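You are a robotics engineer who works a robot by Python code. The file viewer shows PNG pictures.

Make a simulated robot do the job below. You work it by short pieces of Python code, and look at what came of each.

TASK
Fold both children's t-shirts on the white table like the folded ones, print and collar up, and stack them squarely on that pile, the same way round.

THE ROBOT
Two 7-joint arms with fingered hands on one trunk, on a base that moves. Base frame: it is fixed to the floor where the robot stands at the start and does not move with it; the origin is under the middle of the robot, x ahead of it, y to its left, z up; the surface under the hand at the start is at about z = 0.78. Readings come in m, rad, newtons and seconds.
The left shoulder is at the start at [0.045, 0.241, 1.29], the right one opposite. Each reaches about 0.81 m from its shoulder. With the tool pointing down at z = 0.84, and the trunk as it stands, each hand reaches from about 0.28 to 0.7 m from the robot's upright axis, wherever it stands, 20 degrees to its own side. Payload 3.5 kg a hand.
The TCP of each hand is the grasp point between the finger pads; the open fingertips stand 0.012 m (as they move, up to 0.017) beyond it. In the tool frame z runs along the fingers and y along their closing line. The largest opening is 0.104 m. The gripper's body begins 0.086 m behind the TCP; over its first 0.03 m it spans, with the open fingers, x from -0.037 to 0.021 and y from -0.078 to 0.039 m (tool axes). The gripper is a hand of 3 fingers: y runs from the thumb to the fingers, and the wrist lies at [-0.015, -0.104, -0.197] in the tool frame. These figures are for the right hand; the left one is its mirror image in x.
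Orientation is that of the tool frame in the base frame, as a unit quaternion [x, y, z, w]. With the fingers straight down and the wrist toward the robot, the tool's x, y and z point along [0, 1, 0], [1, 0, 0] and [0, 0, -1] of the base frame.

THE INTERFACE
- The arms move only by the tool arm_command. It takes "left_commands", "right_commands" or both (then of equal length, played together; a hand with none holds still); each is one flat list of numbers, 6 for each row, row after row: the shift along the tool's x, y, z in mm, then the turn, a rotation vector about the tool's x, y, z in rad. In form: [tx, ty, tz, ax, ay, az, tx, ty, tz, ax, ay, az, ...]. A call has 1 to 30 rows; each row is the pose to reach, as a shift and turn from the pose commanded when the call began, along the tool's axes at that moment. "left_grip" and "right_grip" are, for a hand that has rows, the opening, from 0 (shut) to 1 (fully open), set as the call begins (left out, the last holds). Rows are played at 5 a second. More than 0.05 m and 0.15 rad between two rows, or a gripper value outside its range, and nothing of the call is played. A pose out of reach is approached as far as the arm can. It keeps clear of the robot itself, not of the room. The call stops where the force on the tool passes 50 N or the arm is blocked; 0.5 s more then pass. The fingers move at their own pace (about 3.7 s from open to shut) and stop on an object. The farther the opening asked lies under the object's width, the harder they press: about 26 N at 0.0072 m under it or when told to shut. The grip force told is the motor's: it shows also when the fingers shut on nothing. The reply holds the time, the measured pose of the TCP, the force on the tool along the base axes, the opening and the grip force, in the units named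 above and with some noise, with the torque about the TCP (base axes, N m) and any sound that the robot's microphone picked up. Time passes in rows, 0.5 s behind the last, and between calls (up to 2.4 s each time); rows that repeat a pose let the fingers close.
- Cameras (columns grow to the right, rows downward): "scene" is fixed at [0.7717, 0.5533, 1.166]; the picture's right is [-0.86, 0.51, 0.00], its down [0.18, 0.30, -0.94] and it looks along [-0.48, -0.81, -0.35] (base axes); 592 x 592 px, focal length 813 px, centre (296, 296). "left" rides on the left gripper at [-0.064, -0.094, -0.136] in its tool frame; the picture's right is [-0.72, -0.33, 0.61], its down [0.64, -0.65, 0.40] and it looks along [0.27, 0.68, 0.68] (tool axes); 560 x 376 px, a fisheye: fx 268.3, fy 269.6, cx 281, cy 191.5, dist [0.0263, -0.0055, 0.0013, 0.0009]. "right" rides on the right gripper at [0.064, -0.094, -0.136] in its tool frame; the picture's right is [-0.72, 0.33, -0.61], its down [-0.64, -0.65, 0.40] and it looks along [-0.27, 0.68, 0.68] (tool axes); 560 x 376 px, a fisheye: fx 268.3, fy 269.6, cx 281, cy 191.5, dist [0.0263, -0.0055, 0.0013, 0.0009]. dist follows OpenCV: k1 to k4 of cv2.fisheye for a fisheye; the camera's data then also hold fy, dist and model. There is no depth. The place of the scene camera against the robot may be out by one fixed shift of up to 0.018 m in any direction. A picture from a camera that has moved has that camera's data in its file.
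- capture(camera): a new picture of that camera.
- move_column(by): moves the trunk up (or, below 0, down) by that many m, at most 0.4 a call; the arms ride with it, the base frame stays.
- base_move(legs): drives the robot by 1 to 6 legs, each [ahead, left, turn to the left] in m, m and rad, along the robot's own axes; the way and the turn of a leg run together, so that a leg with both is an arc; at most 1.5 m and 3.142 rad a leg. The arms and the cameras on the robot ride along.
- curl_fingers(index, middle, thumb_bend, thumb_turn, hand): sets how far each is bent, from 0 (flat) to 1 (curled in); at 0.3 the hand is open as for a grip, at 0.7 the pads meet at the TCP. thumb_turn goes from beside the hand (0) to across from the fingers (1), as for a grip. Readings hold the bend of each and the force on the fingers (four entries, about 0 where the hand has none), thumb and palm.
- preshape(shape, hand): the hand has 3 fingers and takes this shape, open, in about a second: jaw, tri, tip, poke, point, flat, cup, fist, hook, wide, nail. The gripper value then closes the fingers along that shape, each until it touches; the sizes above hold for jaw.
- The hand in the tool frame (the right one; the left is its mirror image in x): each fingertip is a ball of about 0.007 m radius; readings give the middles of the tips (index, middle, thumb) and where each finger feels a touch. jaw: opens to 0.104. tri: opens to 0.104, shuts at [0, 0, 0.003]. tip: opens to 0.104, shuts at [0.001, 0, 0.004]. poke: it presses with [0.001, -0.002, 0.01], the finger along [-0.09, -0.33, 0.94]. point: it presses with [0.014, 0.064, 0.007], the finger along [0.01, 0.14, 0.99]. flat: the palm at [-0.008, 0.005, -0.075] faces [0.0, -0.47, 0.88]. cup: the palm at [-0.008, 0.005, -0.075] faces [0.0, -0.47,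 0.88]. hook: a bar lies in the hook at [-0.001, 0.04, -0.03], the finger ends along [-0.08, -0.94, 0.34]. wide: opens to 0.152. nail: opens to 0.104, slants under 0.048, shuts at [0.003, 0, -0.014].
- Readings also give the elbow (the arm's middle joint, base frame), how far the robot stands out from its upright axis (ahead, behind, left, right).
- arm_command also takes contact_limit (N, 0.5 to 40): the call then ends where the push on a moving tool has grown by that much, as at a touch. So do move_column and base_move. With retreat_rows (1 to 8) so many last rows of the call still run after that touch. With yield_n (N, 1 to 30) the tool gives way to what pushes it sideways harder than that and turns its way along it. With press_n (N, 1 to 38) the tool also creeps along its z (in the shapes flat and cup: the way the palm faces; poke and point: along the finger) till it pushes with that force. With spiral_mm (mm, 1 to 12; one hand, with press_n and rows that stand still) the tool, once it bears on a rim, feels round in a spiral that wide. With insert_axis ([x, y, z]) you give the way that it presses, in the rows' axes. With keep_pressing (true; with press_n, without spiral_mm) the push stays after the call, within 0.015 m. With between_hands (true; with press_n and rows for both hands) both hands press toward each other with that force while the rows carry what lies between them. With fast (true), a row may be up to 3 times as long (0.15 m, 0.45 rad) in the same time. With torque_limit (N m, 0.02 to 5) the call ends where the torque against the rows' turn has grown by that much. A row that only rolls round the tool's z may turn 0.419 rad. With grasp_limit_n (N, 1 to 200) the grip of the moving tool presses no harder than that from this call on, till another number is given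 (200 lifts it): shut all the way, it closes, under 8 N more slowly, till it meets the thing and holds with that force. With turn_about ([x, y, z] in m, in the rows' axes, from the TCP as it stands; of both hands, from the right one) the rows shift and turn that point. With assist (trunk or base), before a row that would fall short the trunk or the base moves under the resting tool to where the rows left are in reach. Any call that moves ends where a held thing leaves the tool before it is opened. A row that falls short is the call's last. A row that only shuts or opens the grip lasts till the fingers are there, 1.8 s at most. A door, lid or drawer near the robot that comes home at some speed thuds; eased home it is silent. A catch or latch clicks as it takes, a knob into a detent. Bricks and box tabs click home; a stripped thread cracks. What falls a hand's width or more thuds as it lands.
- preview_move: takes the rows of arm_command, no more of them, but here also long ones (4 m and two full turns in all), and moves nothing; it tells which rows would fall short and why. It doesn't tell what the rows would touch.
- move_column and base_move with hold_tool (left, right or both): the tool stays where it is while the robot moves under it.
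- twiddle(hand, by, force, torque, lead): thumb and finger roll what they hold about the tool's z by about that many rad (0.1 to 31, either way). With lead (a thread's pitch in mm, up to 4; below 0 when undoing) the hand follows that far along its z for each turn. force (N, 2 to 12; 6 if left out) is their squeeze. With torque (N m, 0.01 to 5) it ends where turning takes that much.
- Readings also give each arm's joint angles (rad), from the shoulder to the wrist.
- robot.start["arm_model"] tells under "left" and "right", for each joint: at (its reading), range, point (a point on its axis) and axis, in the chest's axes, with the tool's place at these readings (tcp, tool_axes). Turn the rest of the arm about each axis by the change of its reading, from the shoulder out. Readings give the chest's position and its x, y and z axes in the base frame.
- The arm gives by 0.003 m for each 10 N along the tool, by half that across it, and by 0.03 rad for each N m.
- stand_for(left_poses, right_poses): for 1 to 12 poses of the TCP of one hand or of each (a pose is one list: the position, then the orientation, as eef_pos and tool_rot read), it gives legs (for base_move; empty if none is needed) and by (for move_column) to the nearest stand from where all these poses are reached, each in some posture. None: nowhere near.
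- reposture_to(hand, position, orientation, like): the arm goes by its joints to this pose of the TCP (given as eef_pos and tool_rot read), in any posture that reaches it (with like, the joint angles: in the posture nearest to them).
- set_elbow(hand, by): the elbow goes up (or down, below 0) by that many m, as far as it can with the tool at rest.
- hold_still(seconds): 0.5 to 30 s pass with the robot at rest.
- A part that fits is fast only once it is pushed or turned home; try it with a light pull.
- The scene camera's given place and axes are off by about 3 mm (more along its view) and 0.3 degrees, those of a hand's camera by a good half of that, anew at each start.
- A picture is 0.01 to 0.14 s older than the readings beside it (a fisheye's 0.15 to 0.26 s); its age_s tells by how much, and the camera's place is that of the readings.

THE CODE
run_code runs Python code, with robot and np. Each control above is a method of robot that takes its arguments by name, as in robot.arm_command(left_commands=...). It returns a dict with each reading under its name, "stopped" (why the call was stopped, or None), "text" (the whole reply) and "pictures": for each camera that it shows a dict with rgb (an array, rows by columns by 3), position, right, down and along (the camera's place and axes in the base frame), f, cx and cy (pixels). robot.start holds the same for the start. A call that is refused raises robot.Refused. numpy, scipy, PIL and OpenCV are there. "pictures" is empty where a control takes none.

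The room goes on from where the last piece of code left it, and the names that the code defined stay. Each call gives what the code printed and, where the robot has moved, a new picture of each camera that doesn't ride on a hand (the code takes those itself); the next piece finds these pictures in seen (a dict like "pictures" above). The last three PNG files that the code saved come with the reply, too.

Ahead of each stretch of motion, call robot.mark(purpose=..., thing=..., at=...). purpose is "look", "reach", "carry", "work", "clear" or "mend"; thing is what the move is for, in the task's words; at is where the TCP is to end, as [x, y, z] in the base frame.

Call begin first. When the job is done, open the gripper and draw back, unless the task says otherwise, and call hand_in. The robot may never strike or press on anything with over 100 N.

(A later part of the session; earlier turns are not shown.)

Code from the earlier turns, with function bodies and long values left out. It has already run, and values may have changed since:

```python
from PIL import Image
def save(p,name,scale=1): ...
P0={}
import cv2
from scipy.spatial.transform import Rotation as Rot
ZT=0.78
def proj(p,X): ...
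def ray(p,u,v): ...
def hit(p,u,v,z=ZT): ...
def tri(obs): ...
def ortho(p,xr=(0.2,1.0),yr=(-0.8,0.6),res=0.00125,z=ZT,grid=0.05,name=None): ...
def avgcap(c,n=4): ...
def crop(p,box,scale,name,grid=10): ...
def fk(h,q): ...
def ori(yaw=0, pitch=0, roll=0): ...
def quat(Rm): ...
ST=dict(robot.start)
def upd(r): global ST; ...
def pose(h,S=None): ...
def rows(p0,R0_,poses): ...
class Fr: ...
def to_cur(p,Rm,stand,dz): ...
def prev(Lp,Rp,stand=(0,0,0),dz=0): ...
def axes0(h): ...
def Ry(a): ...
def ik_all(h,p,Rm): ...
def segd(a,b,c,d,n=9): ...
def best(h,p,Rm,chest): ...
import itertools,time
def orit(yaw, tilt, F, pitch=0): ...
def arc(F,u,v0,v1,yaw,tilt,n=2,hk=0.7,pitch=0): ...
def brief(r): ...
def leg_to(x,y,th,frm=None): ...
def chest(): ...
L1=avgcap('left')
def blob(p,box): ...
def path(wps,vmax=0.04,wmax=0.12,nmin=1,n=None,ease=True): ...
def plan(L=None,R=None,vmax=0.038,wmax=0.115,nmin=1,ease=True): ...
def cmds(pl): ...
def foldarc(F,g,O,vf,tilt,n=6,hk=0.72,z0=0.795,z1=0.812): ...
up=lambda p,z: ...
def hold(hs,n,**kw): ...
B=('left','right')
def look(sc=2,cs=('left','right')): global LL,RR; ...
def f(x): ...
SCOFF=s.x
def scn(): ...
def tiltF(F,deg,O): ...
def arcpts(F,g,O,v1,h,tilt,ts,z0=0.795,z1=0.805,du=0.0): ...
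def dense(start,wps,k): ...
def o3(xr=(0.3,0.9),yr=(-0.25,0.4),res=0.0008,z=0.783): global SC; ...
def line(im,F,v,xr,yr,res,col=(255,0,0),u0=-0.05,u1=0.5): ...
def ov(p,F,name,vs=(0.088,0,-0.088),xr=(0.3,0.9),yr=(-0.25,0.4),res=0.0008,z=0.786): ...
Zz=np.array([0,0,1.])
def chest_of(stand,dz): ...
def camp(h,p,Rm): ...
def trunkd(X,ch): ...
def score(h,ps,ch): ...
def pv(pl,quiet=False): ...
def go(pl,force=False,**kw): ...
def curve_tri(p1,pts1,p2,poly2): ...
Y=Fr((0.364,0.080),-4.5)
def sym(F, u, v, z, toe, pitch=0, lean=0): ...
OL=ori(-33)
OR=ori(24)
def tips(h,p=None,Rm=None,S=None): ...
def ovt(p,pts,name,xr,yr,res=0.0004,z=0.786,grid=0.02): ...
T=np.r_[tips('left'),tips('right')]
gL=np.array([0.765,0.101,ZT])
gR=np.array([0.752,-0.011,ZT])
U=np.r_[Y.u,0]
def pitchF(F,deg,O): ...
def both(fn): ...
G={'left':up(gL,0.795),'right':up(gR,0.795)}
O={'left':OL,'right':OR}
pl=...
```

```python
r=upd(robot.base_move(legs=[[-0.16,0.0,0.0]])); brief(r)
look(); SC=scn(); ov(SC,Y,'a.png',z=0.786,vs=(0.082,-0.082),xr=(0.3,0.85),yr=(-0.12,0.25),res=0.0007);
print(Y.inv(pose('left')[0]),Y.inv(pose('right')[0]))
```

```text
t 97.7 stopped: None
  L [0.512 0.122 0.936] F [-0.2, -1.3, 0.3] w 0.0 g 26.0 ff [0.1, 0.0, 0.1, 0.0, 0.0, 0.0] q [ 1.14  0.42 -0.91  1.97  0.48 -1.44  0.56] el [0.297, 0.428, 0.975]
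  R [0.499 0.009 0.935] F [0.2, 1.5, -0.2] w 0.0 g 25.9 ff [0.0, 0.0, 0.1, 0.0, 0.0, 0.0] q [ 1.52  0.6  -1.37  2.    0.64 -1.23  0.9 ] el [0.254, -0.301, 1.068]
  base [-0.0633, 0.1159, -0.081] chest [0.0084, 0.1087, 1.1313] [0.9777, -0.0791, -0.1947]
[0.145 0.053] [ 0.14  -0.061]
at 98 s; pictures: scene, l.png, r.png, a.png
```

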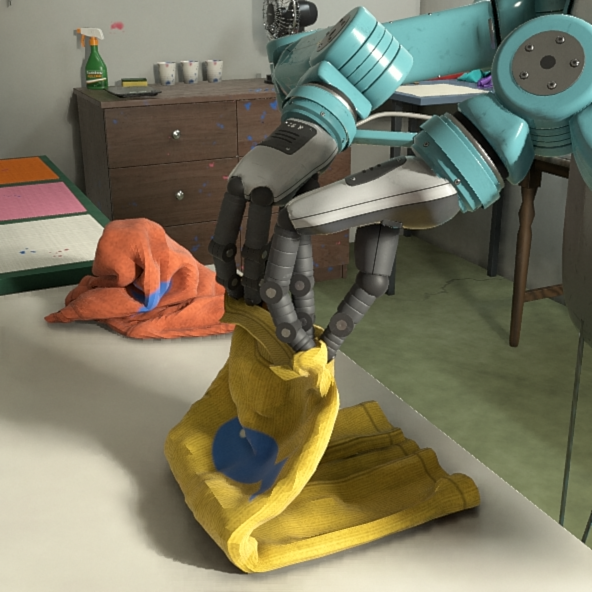

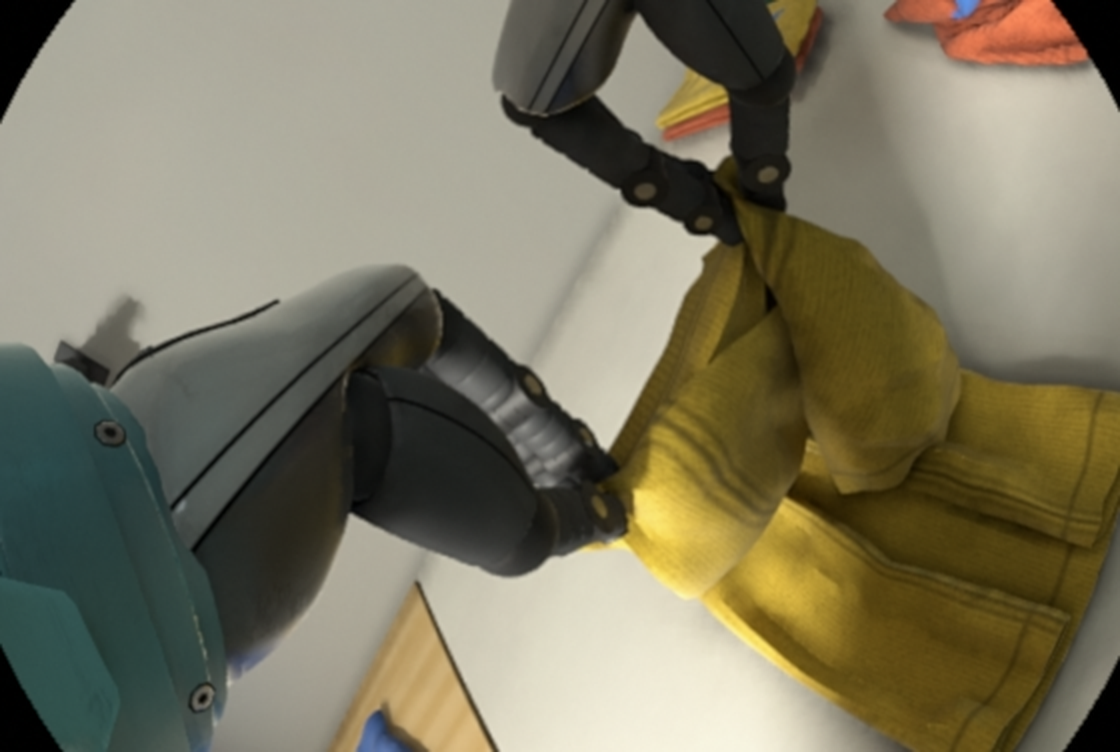

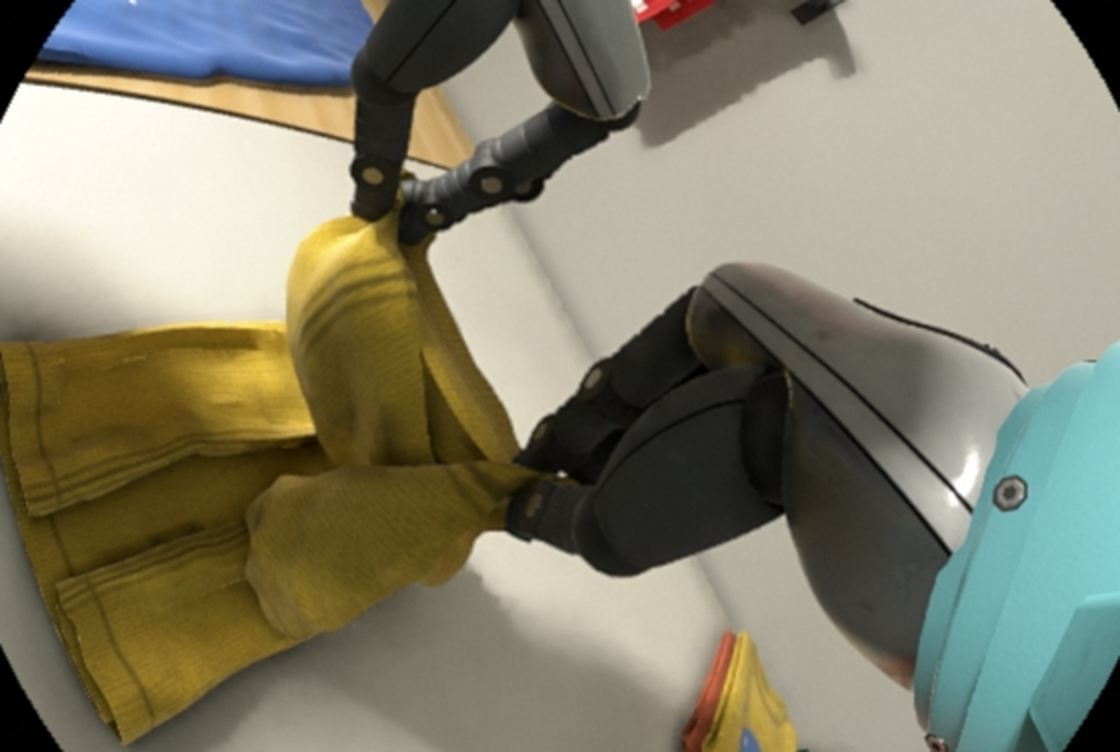

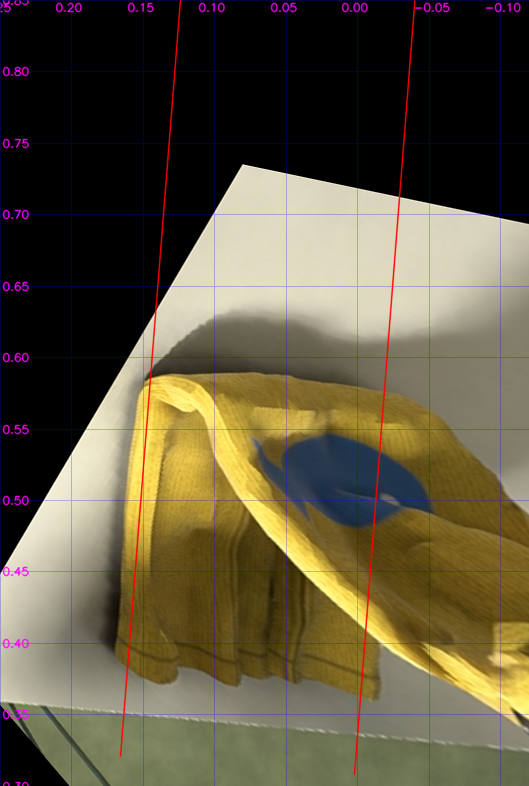

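```python
Gv={'left':0.058,'right':-0.060}; Gu={'left':0.003,'right':-0.002}
pl=both(lambda h:path([pose(h)]+[(Y(u+Gu[h],Gv[h],z),pitchF(Y,p,O[h])) for u,z,p in [(0.10,0.90,24),(0.072,0.858,31),(0.06,0.82,36)]],n=10))
r=go(pl)
look(); SC=scn(); crop(SC,(150,330,520,592),3,'a.png',grid=0)
```

```text
t 100.9 stopped: None
  L [0.432 0.133 0.82 ] F [0.0, -2.7, 0.4] w 0.0 g 26.0 ff [0.1, 0.0, 0.0, 0.0, 0.0, 0.1] q [ 0.65  0.58 -1.16  2.19 -0.41 -1.13  0.84] el [0.186, 0.479, 0.893]
  R [0.417 0.016 0.82 ] F [0.6, 1.5, 0.4] w 0.0 g 26.0 ff [0.1, 0.0, 0.0, 0.0, 0.0, 0.0] q [ 1.08  0.65 -1.64  2.21 -0.39 -1.29  1.22] el [0.193, -0.308, 0.964]
  base [-0.0638, 0.1159, -0.081] chest [0.008, 0.1088, 1.1319] [0.9777, -0.0791, -0.1944]
at 102 s; pictures: scene, l.png, r.png, a.png
```

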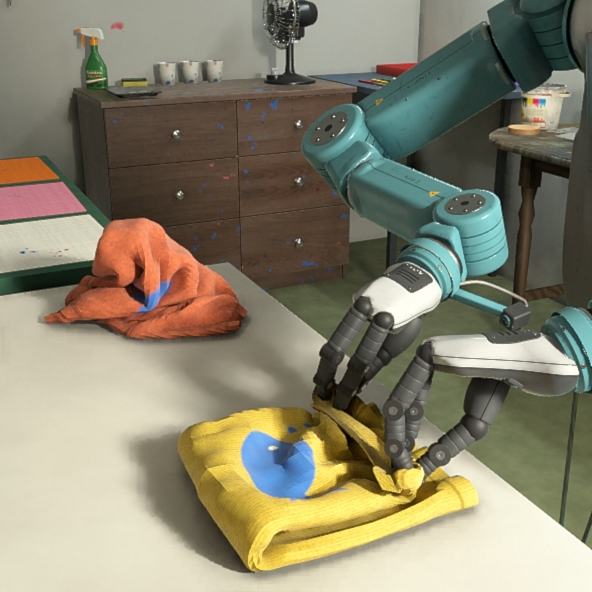

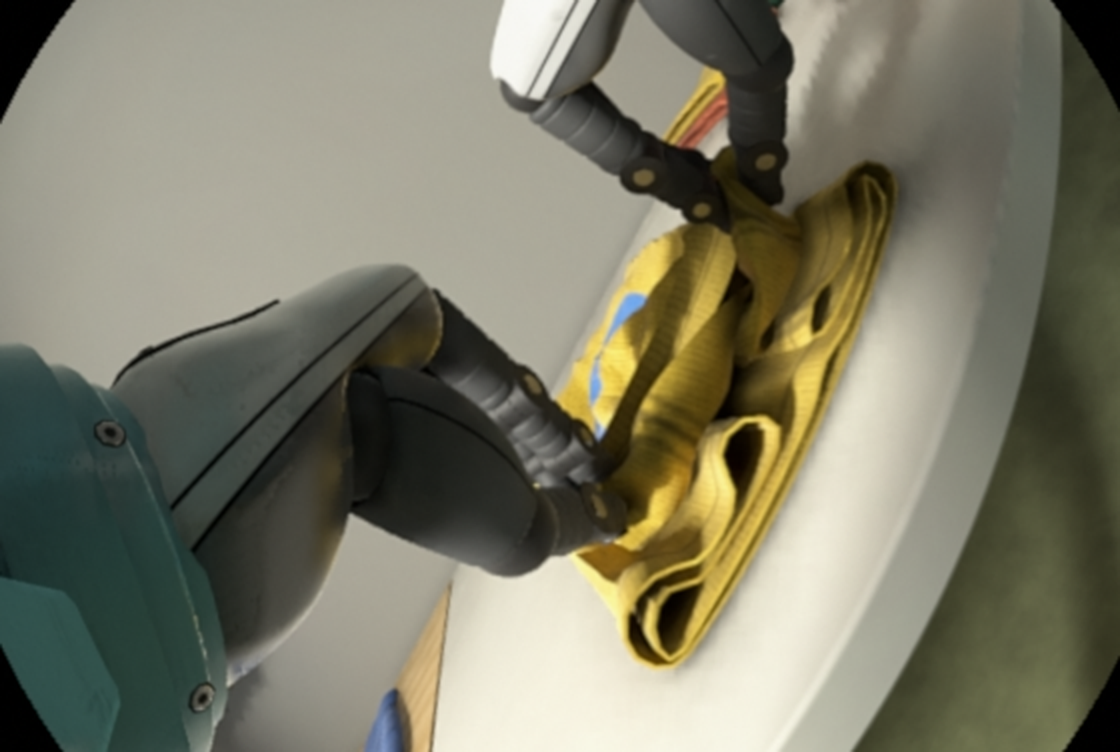

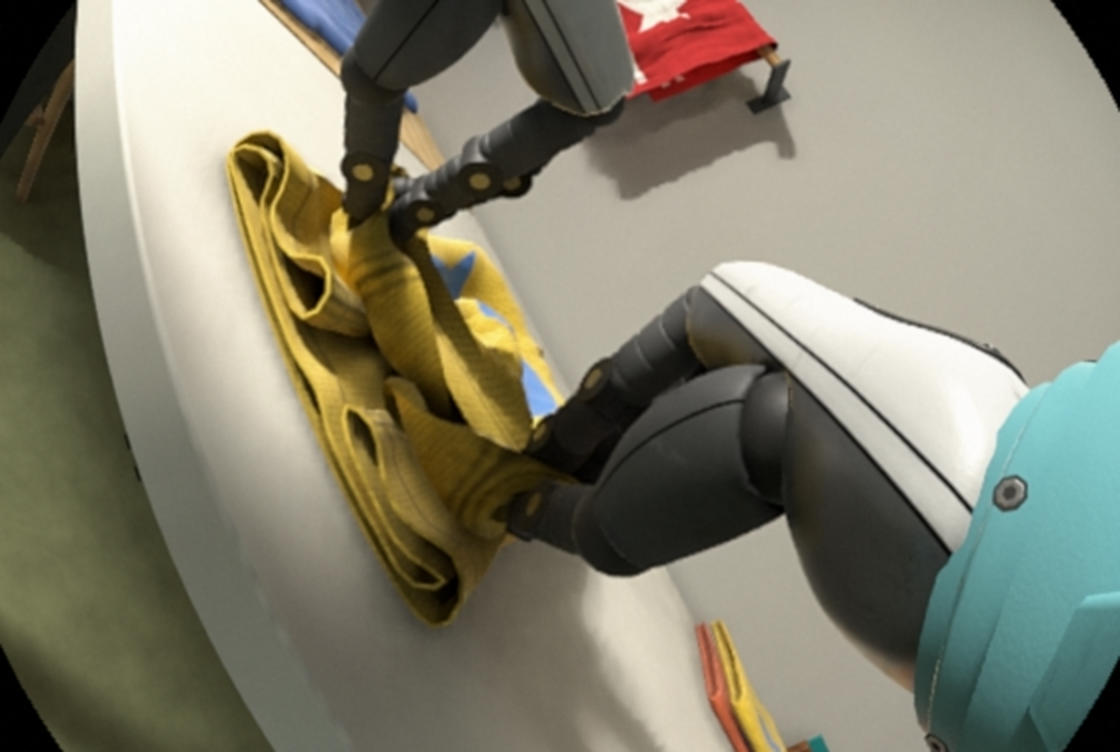

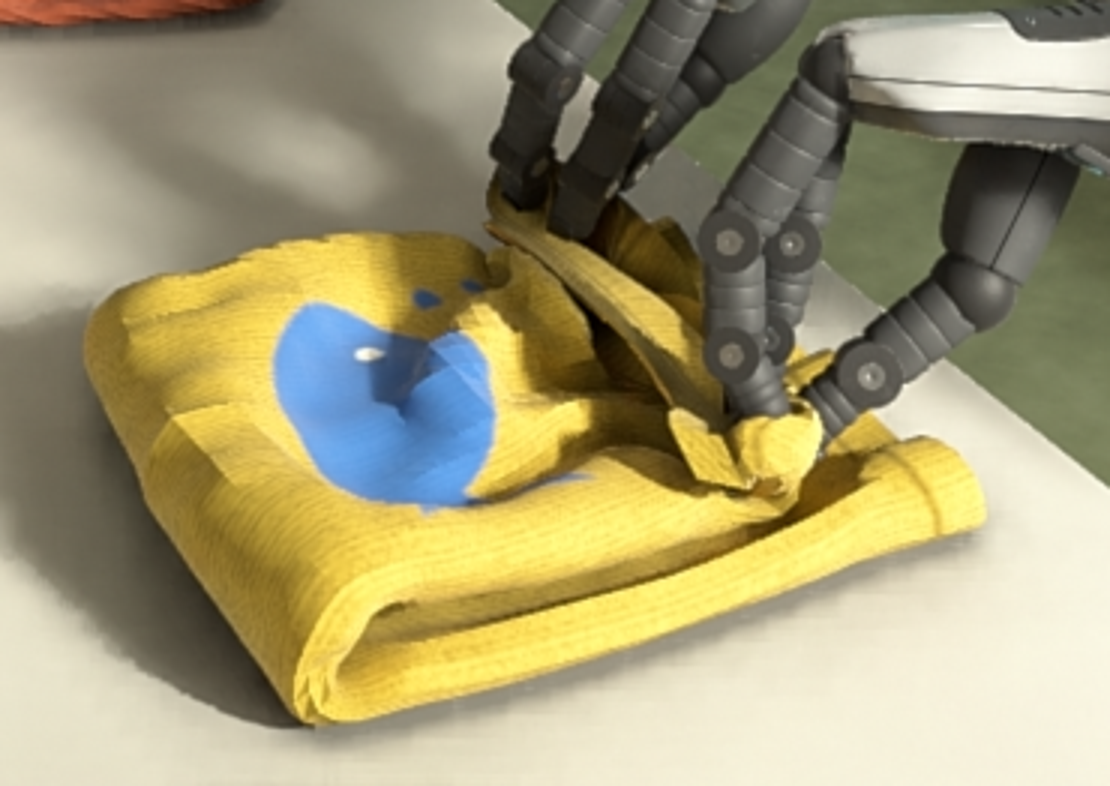

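```python
robot.mark(purpose='clear',thing='yellow t-shirt, collar end',at=Y(0.0,0.06,0.88).tolist())
def rel(h):
    sg=1 if h=='left' else -1
    w=[(0.058,0.821,33),(0.052,0.821,29),(0.046,0.82,25)]
    a=[(Y(u+Gu[h],Gv[h],z),pitchF(Y,p,O[h])) for u,z,p in w]
    return a+dense(a[-1],[(Y(u+Gu[h],Gv[h]+sg*dv,z),pitchF(Y,p,O[h])) for u,dv,z,p in [(0.022,0.003,0.817,18),(0.0,0.006,0.816,15),(-0.008,0.012,0.84,15),(0.02,0.03,0.885,12)]],3)
r=go(both(rel),left_grip=0.17,right_grip=0.17)
look(); SC=scn(); crop(SC,(150,330,520,592),3,'a.png',grid=0)
```

```text
t 105.8 stopped: None
  L [0.394 0.166 0.885] F [0.0, -0.3, -0.5] w 0.0172 g 0.1 ff [0.1, 0.0, 0.0, 0.0, 0.1, 0.1] q [ 0.87  0.61 -0.92  2.41  0.39 -1.57  0.7 ] el [0.235, 0.486, 0.934]
  R [ 0.375 -0.011  0.884] F [0.1, 0.6, -0.3] w 0.0191 g 0.1 ff [0.0, 0.0, 0.2, 0.0, 0.0, 0.0] q [ 1.32  0.78 -1.41  2.43  0.46 -1.4   1.09] el [0.207, -0.34, 1.03]
  base [-0.0638, 0.1159, -0.081] chest [0.0084, 0.1088, 1.131] [0.9775, -0.079, -0.1954]
at 106 s; pictures: scene, l.png, r.png, a.png
```

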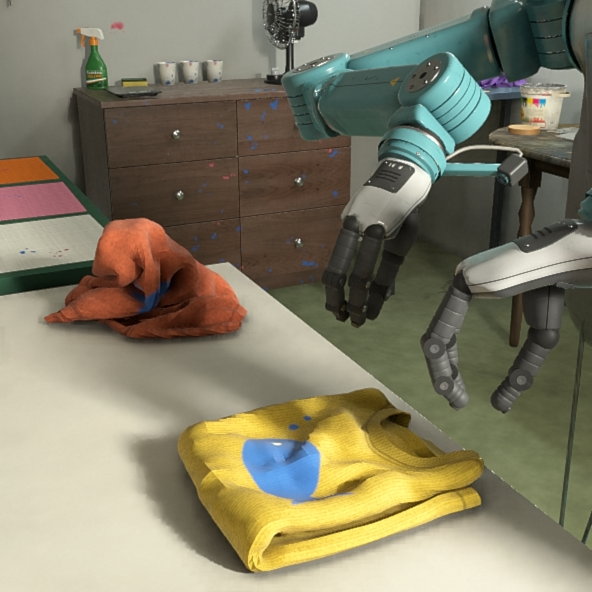

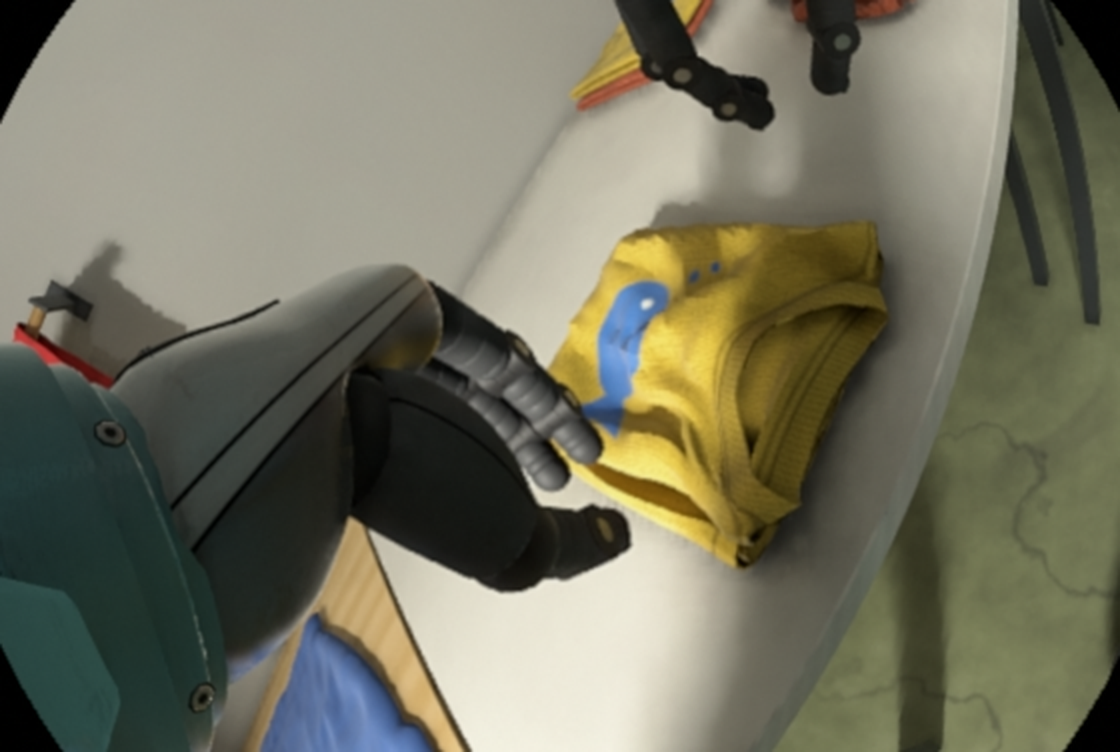

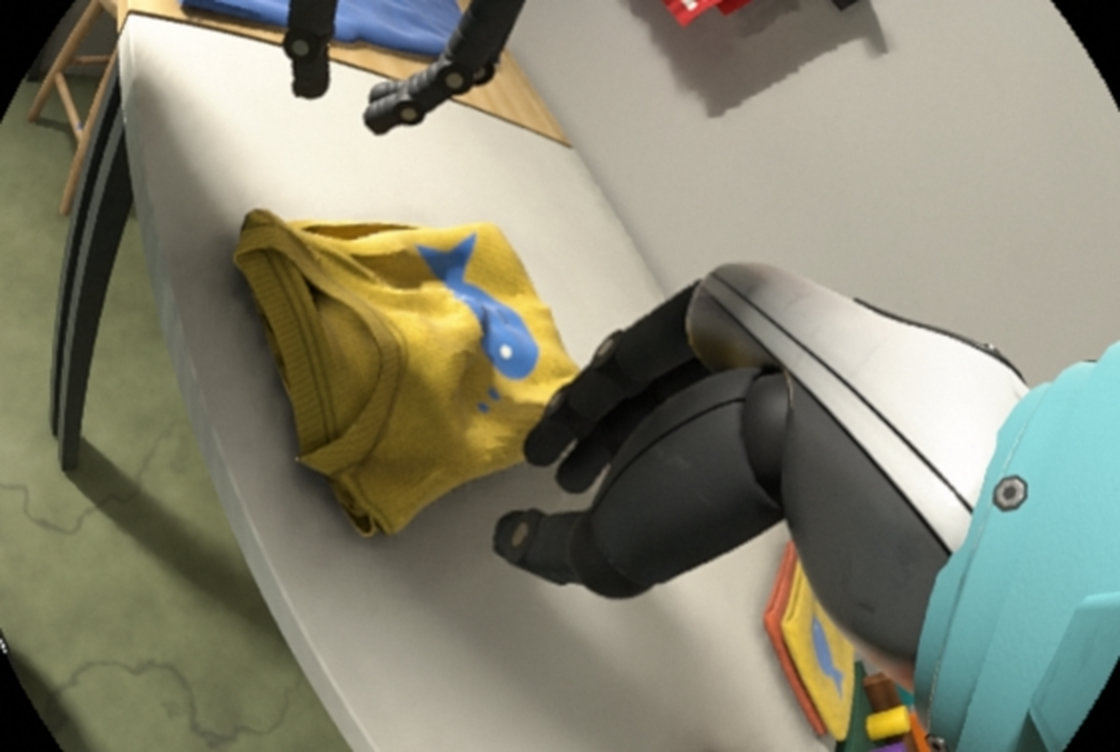

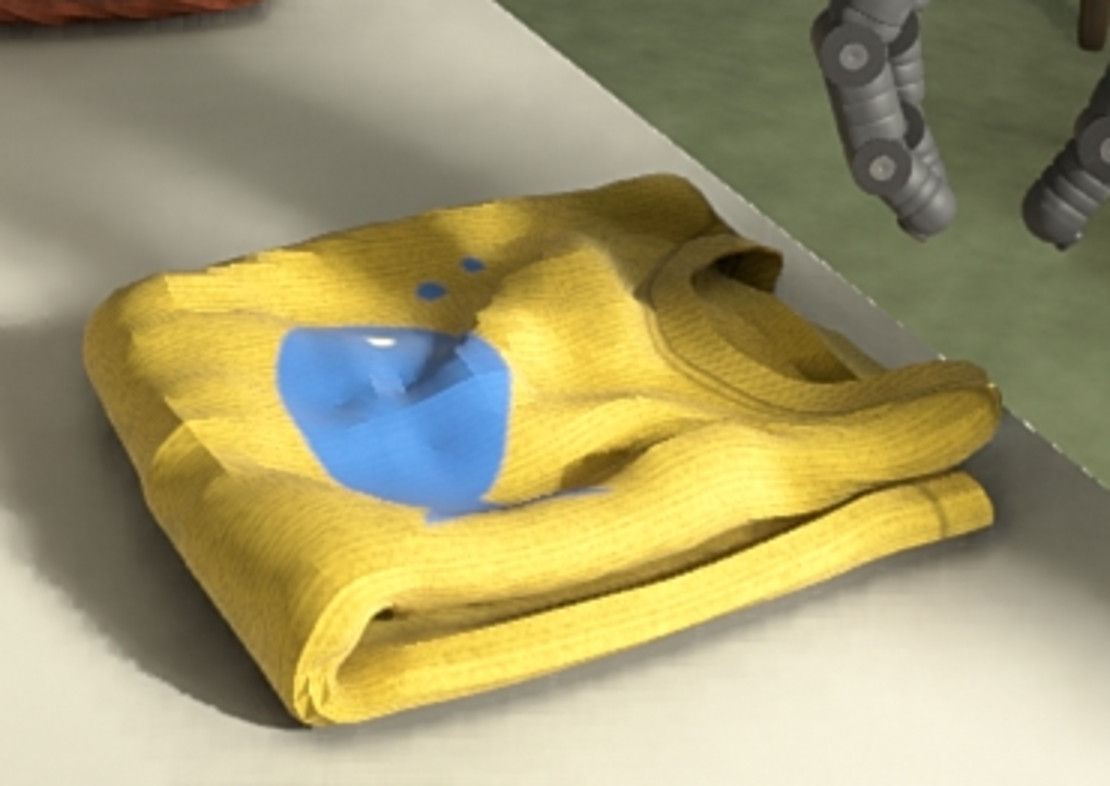

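```python
Image.fromarray(np.hstack([ovt(p,[],None,(0.32,0.64),(-0.05,0.21),res=0.0007,z=0.805,grid=0.05) for p in (LL,RR,SC)])).save('a.png')
for nm,obs in [('eye',[(SC,277,444),(LL,324,152),(RR,253,176)]),('dot1',[(SC,293,427),(LL,347,138),(RR,247,197.5)]),('dot2',[(SC,307,418),(LL,357.5,134),(RR,242,204)])]: print(nm,tri(obs))
print('orange top',tri([(P0['scene']|{'position':P0['scene']['position']+SCOFF},135,219),(L1,512,9)]))
for h in B:
  out=[]
  for bx,by in itertools.product((-0.06,0,0.03,0.06),np.arange(-0.2,0.25,0.05)):
    ch=chest_of((bx,by,-4.5),0.16)
    for y0,y1 in ((85,-95),(55,-125),(-95,85),(-65,115),(-125,55),(115,-65)):
      ps=[(np.array([0.475+0.125*t,0.07-0.09*t,0.80]),ori(y0+(y1-y0)*t)) for t in np.linspace(0,1,5)]
      out.append((float(round(score(h,ps,ch),2)),bx,float(round(by,2)),y0,y1))
  print(h); [print('  ',o) for o in sorted(out,reverse=True)[:6]]; print('  here',[o for o in out if o[1]==-0.06 and o[2]==0.1])
```

```text
eye (array([0.504, 0.051, 0.813]), [np.float64(0.001289365503801262), np.float64(0.0009995962904127411), np.float64(0.0020698832642089483)])
dot1 (array([0.476, 0.03 , 0.81 ]), [np.float64(0.0016802227437204779), np.float64(0.0011356756523491986), np.float64(0.0026803589805132325)])
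dot2 (array([0.46 , 0.026, 0.812]), [np.float64(0.0017326195139911894), np.float64(0.0005652635940771751), np.float64(0.002257316369635978)])
orange top (array([ 0.477, -0.349,  0.91 ]), [np.float64(0.004254044879917123), np.float64(0.004254044879917107)])
left
   (0.56, -0.06, -0.2, -125, 55)
   (0.55, -0.06, -0.15, -125, 55)
   (0.51, 0, -0.2, -125, 55)
   (0.5, 0, -0.15, -125, 55)
   (0.48, 0, -0.1, -125, 55)
   (0.46, 0.03, -0.2, -125, 55)
  here [(-0.28, -0.06, 0.1, 85, -95), (-0.55, -0.06, 0.1, 55, -125), (-0.62, -0.06, 0.1, -95, 85), (-0.83, -0.06, 0.1, -65, 115), (-0.36, -0.06, 0.1, -125, 55), (-0.07, -0.06, 0.1, 115, -65)]
right
   (0.52, 0, 0.2, 115, -65)
   (0.49, 0, 0.15, 115, -65)
   (0.48, 0.03, 0.2, 115, -65)
   (0.46, 0.03, 0.15, 115, -65)
   (0.44, 0.06, 0.15, 115, -65)
   (0.43, 0.06, 0.2, 115, -65)
  here [(-0.29, -0.06, 0.1, 85, -95), (-0.51, -0.06, 0.1, 55, -125), (-0.13, -0.06, 0.1, -95, 85), (-0.39, -0.06, 0.1, -65, 115), (-0.14, -0.06, 0.1, -125, 55), (-0.02, -0.06, 0.1, 115, -65)]
at 106 s; pictures: a.png
```

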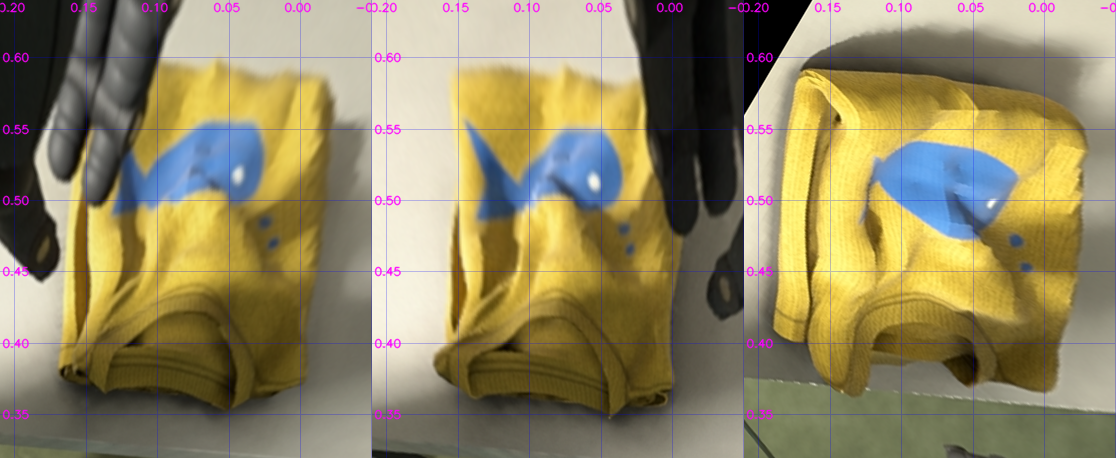

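```python
C0=np.array([0.476,0.076,ZT]); C1=np.array([0.58,-0.01,ZT])
robot.mark(purpose='reach',thing='folded yellow t-shirt',at=up(C0,0.80).tolist())
r=upd(robot.base_move(legs=[leg_to(0.01,-0.07,-4.5)])); brief(r)
pl=plan(L=[(up(C0,0.865),ori(-110)),(up(C0,0.835),ori(-125))],R=[(np.array([0.42,-0.27,0.96]),ori(24,5))])
print(len(pl['left']))
r=go(pl,left_grip=1.0)
spin=[(up(C0+(C1-C0)*min(1,t*1.5),0.80),ori(-125+180*t)) for t in np.linspace(0,1,25)]
pv({'left':spin})
look()
```

```text
t 107.7 stopped: None
  L [ 0.468 -0.018  0.885] F [-0.1, -0.4, 0.6] w 0.0172 g 0.1 ff [0.0, 0.1, 0.0, 0.0, 0.1, 0.0] q [ 0.87  0.61 -0.92  2.41  0.39 -1.57  0.7 ] el [0.308, 0.302, 0.934]
  R [ 0.449 -0.195  0.884] F [0.2, 0.6, -0.5] w 0.0191 g 0.1 ff [0.0, 0.0, 0.0, 0.0, 0.0, 0.0] q [ 1.32  0.78 -1.41  2.43  0.46 -1.4   1.09] el [0.281, -0.524, 1.03]
  base [0.0121, -0.0704, -0.082] chest [0.0822, -0.0756, 1.131] [0.9777, -0.0769, -0.1954]
17
t 112.1 stopped: None
  L [0.475 0.076 0.835] F [0.6, -0.3, 0.3] w 0.1032 g 0.1 ff [0.1, 0.1, 0.0, 0.0, 0.0, 0.0] q [ 1.1   0.73 -0.92  1.65  1.74 -1.62 -1.32] el [0.334, 0.33, 0.993]
  R [ 0.422 -0.27   0.96 ] F [0.5, 0.4, -0.8] w 0.0191 g 0.1 ff [0.0, 0.0, 0.0, 0.0, 0.0, 0.1] q [ 1.49  1.12 -1.17  2.51  1.06 -1.29  0.91] el [0.215, -0.588, 1.095]
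  base [0.0123, -0.0709, -0.082] chest [0.0823, -0.0759, 1.131] [0.9777, -0.0769, -0.1953]
every row is in reach
at 112 s; pictures: scene, l.png, r.png
```

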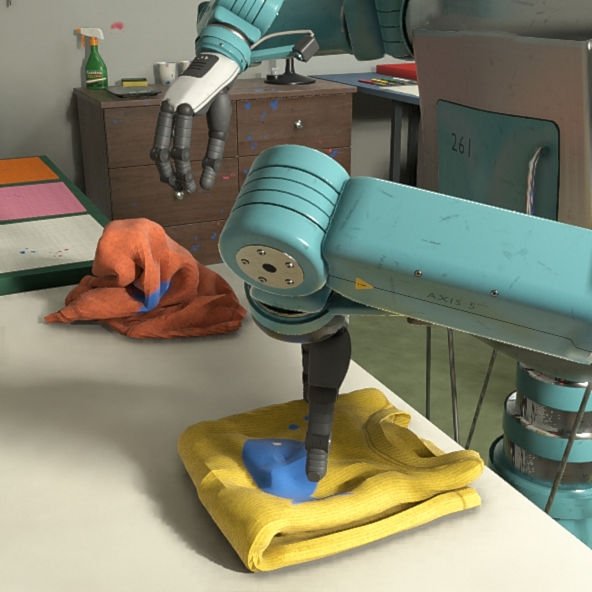

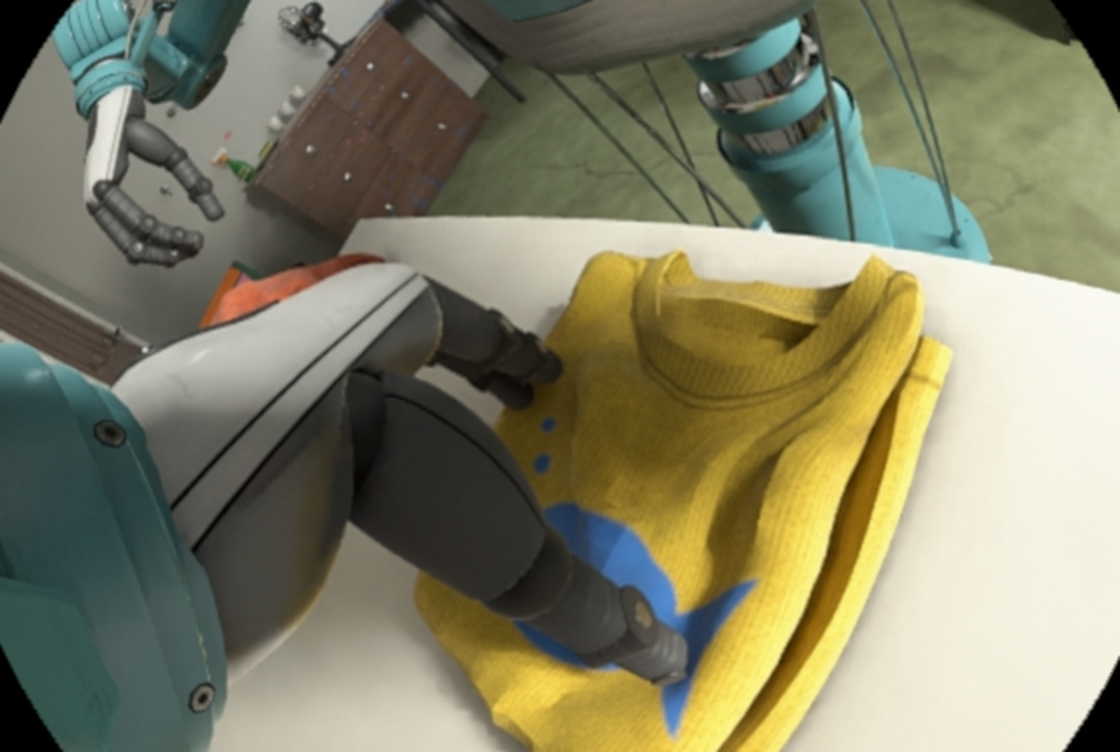

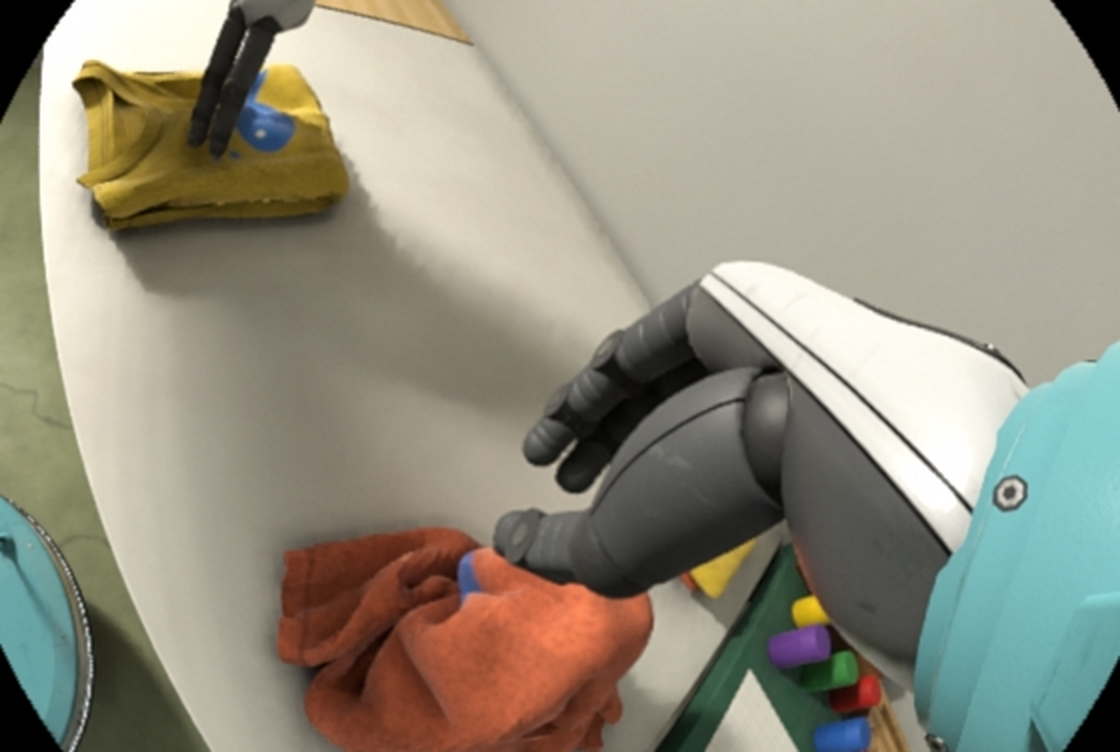

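```python
robot.mark(purpose='work',thing='folded yellow t-shirt, turn it collar to the wall',at=up(C1,0.80).tolist())
r=go({'left':[(up(C0,z),ori(-125)) for z in (0.824,0.813,0.804)]})
r=hold(['left'],5,press_n=3)
z=pose('left')[0][2]-0.0005
spin=[(up(C0+(C1-C0)*min(1,t*1.5),z),ori(-125+180*t)) for t in np.linspace(0,1,28)[1:]]
r=go({'left':spin[:9]},press_n=3)
look()
```

```text
t 113.1 stopped: None
  L [0.476 0.075 0.804] F [1.0, 0.1, 2.2] w 0.1032 g 0.0 ff [0.0, 0.1, 0.1, 0.1, 0.0, 0.0] q [ 1.06  0.71 -0.93  1.59  1.7  -1.58 -1.39] el [0.33, 0.326, 0.981]
  R [ 0.422 -0.27   0.96 ] F [0.4, 0.3, -0.5] w 0.0191 g 0.0 ff [0.1, 0.0, 0.1, 0.0, 0.0, 0.1] q [ 1.49  1.12 -1.17  2.51  1.06 -1.29  0.91] el [0.215, -0.588, 1.095]
  base [0.0123, -0.0709, -0.082] chest [0.0822, -0.0759, 1.131] [0.9777, -0.0769, -0.1952]
t 114.5 stopped: None
  L [0.476 0.076 0.804] F [1.1, 0.4, 2.6] w 0.1035 g 0.1 ff [0.0, 0.0, 0.0, 0.1, 0.1, 0.1] q [ 1.06  0.71 -0.93  1.59  1.7  -1.58 -1.39] el [0.33, 0.326, 0.981]
  R [ 0.422 -0.27   0.96 ] F [0.6, 0.3, -0.7] w 0.0191 g 0.1 ff [0.0, 0.0, 0.0, 0.0, 0.0, 0.0] q [ 1.49  1.12 -1.17  2.51  1.06 -1.29  0.91] el [0.215, -0.588, 1.095]
  base [0.0123, -0.0709, -0.082] chest [0.0822, -0.076, 1.131] [0.9777, -0.0769, -0.1953]
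t 116.8 stopped: None
  L [0.528 0.033 0.804] F [-0.5, 0.2, 2.8] w 0.104 g 0.1 ff [0.1, 0.0, 0.1, 0.0, 0.1, 0.1] q [ 0.93  0.74 -0.87  1.84  1.17 -1.14 -0.25] el [0.307, 0.336, 0.963]
  R [ 0.421 -0.27   0.96 ] F [0.5, 0.1, -0.8] w 0.0191 g 0.0 ff [0.1, 0.0, 0.1, 0.0, 0.1, 0.0] q [ 1.49  1.12 -1.17  2.51  1.06 -1.29  0.91] el [0.215, -0.588, 1.095]
  base [0.0123, -0.0709, -0.082] chest [0.0821, -0.0759, 1.131] [0.9778, -0.0769, -0.1951]
at 117 s; pictures: scene, l.png, r.png
```

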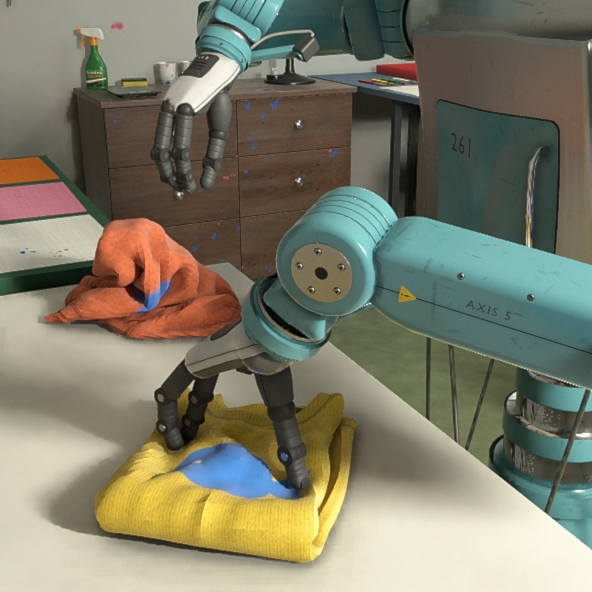

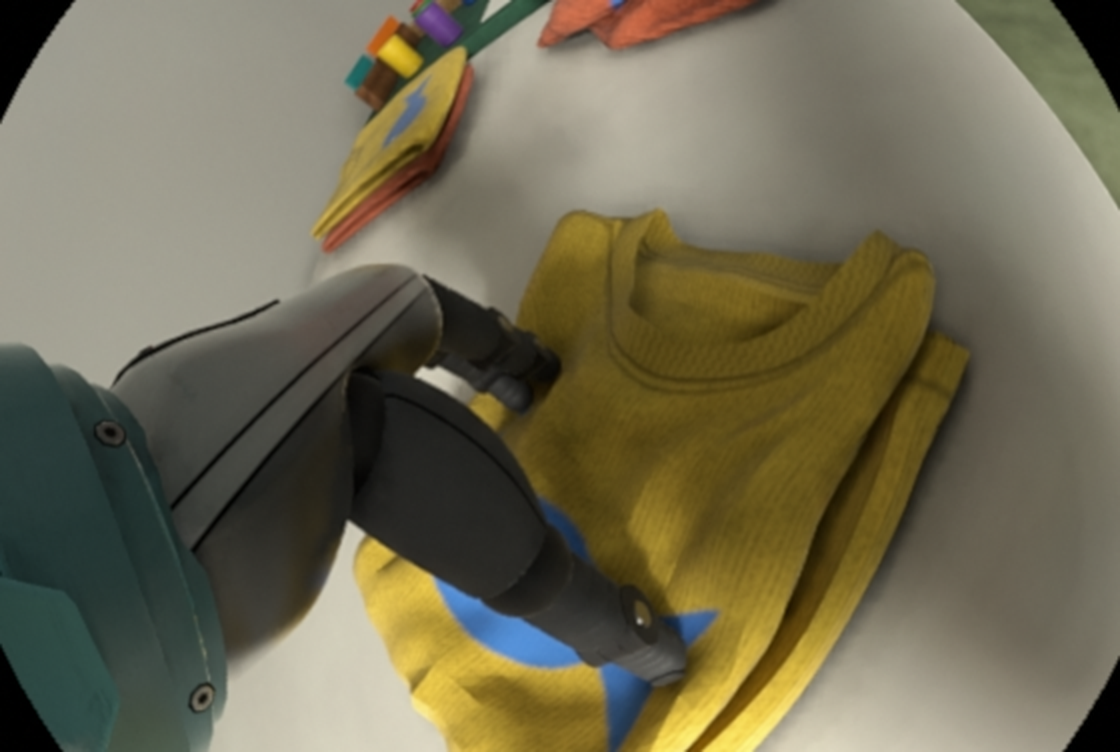

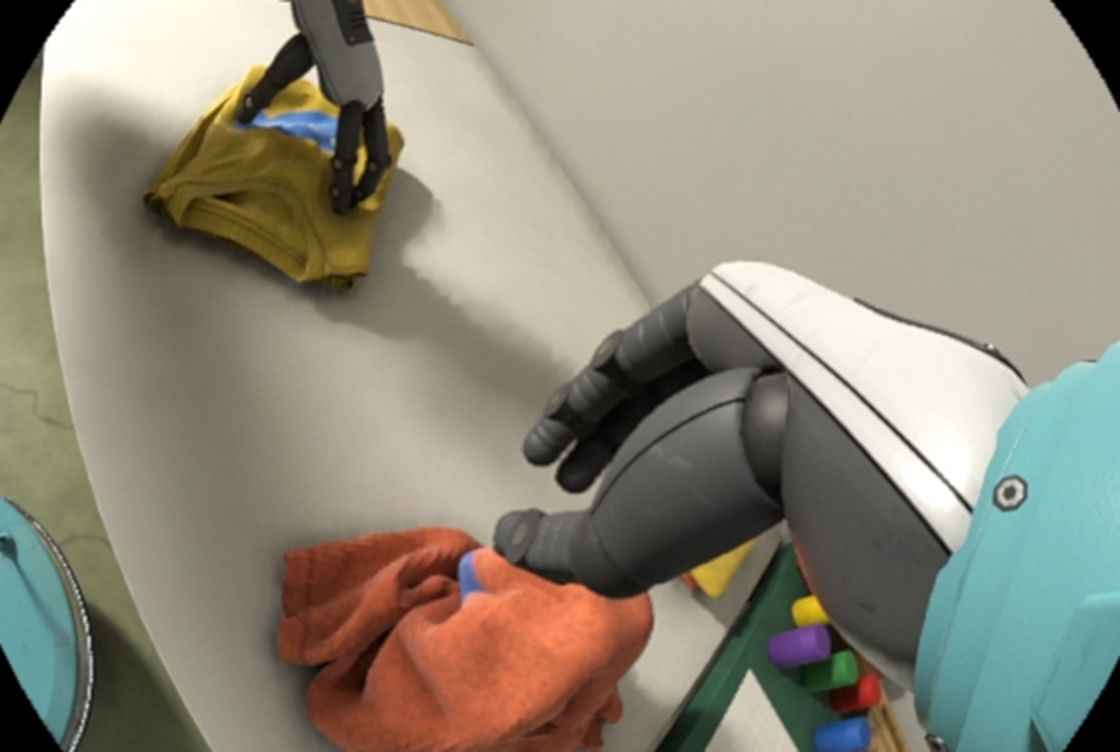

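```python
r=go({'left':spin[9:]},press_n=3)
look()
```

```text
t 122.6 stopped: None
  L [ 0.58  -0.01   0.803] F [1.2, -0.6, 3.7] w 0.1011 g 0.1 ff [0.1, 0.0, 0.0, 0.0, 0.0, 0.1] q [ 0.87 -0.11 -0.64  1.42 -0.38 -2.03  1.44] el [0.319, 0.097, 0.908]
  R [ 0.421 -0.27   0.96 ] F [0.3, 0.3, -0.1] w 0.0191 g 0.1 ff [0.0, 0.0, 0.0, 0.0, 0.0, 0.1] q [ 1.49  1.12 -1.17  2.51  1.06 -1.29  0.91] el [0.215, -0.588, 1.095]
  base [0.0123, -0.0709, -0.082] chest [0.0822, -0.0758, 1.131] [0.9777, -0.0769, -0.1952]
at 123 s; pictures: scene, l.png, r.png
```

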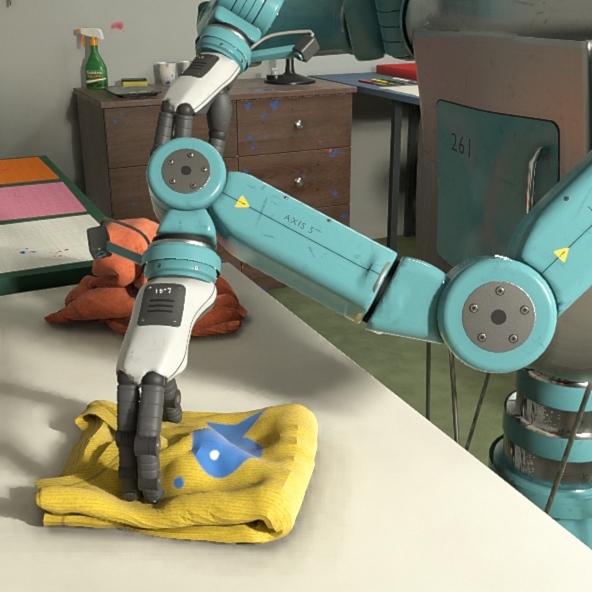

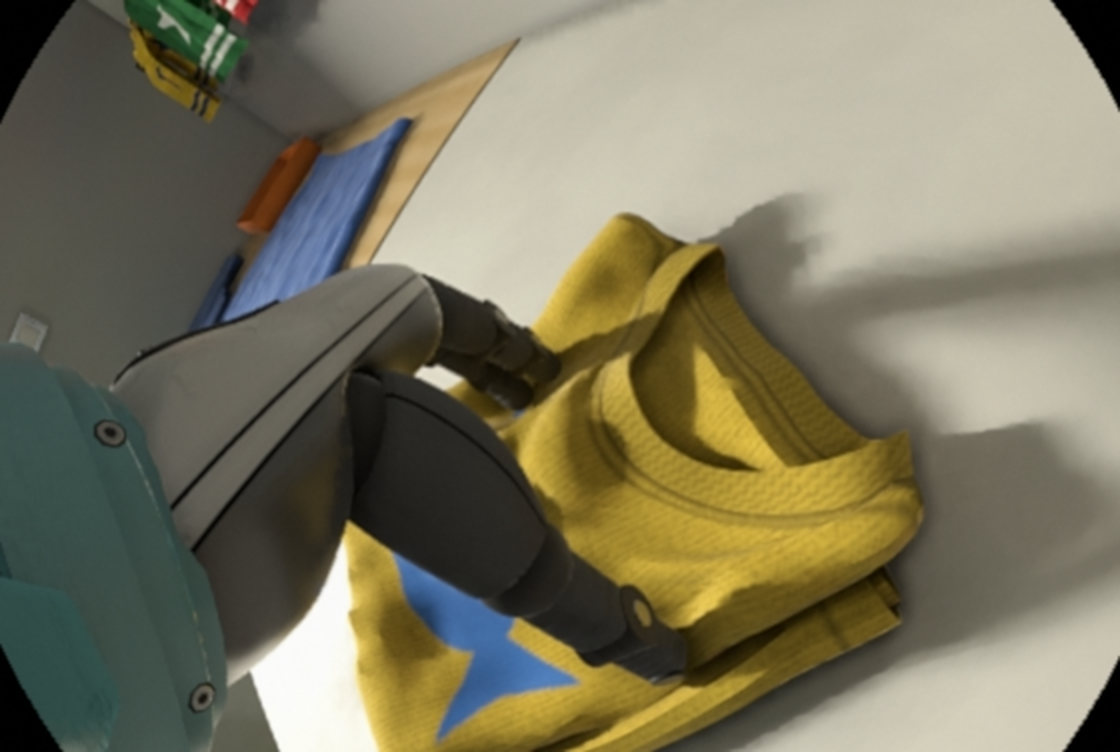

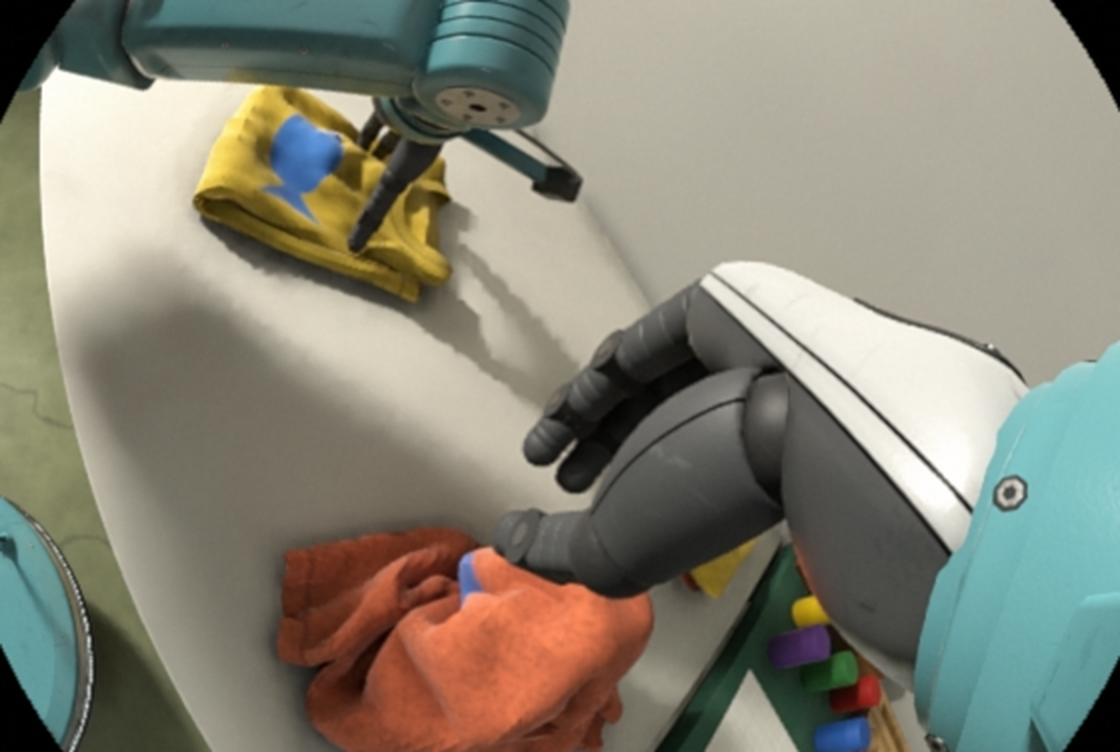

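```python
robot.mark(purpose='reach',thing='folded yellow t-shirt, folded edge',at=[0.50,0.09,0.80])
p,Rm=pose('left')
pl=plan(L=[(p+0.05*Zz,ori(50)),(np.array([0.53,0.06,0.89]),ori(0)),(np.array([0.50,0.12,0.89]),ori(-50))],R=[(np.array([0.43,-0.2,0.94]),ori(15)),(np.array([0.44,-0.08,0.90]),ori(3))],wmax=0.125)
print(len(pl['left']))
r=go(pl,left_grip=0.45,right_grip=0.45)
look(); SC=scn()
Image.fromarray(np.hstack([ovt(p,[],None,(0.42,0.74),(-0.16,0.14),res=0.0007,z=0.80,grid=0.05) for p in (LL,RR,SC)])).save('a.png')
```

```text
18
t 127.4 stopped: None
  L [0.5   0.12  0.889] F [0.2, 0.1, -0.3] w 0.045 g 0.1 ff [0.0, 0.0, 0.0, 0.1, 0.1, 0.0] q [ 0.6   0.58 -0.1   2.14  1.02 -1.71 -0.18] el [0.259, 0.315, 0.905]
  R [ 0.439 -0.08   0.9  ] F [-0.1, 0.3, -0.4] w 0.0459 g 0.1 ff [0.0, 0.1, 0.0, 0.0, 0.1, 0.1] q [ 1.52  0.21 -1.47  2.12  0.74 -1.81  1.62] el [0.372, -0.376, 1.058]
  base [0.0123, -0.0709, -0.082] chest [0.0824, -0.076, 1.1308] [0.9777, -0.0769, -0.1956]
at 127 s; pictures: scene, l.png, r.png, a.png
```

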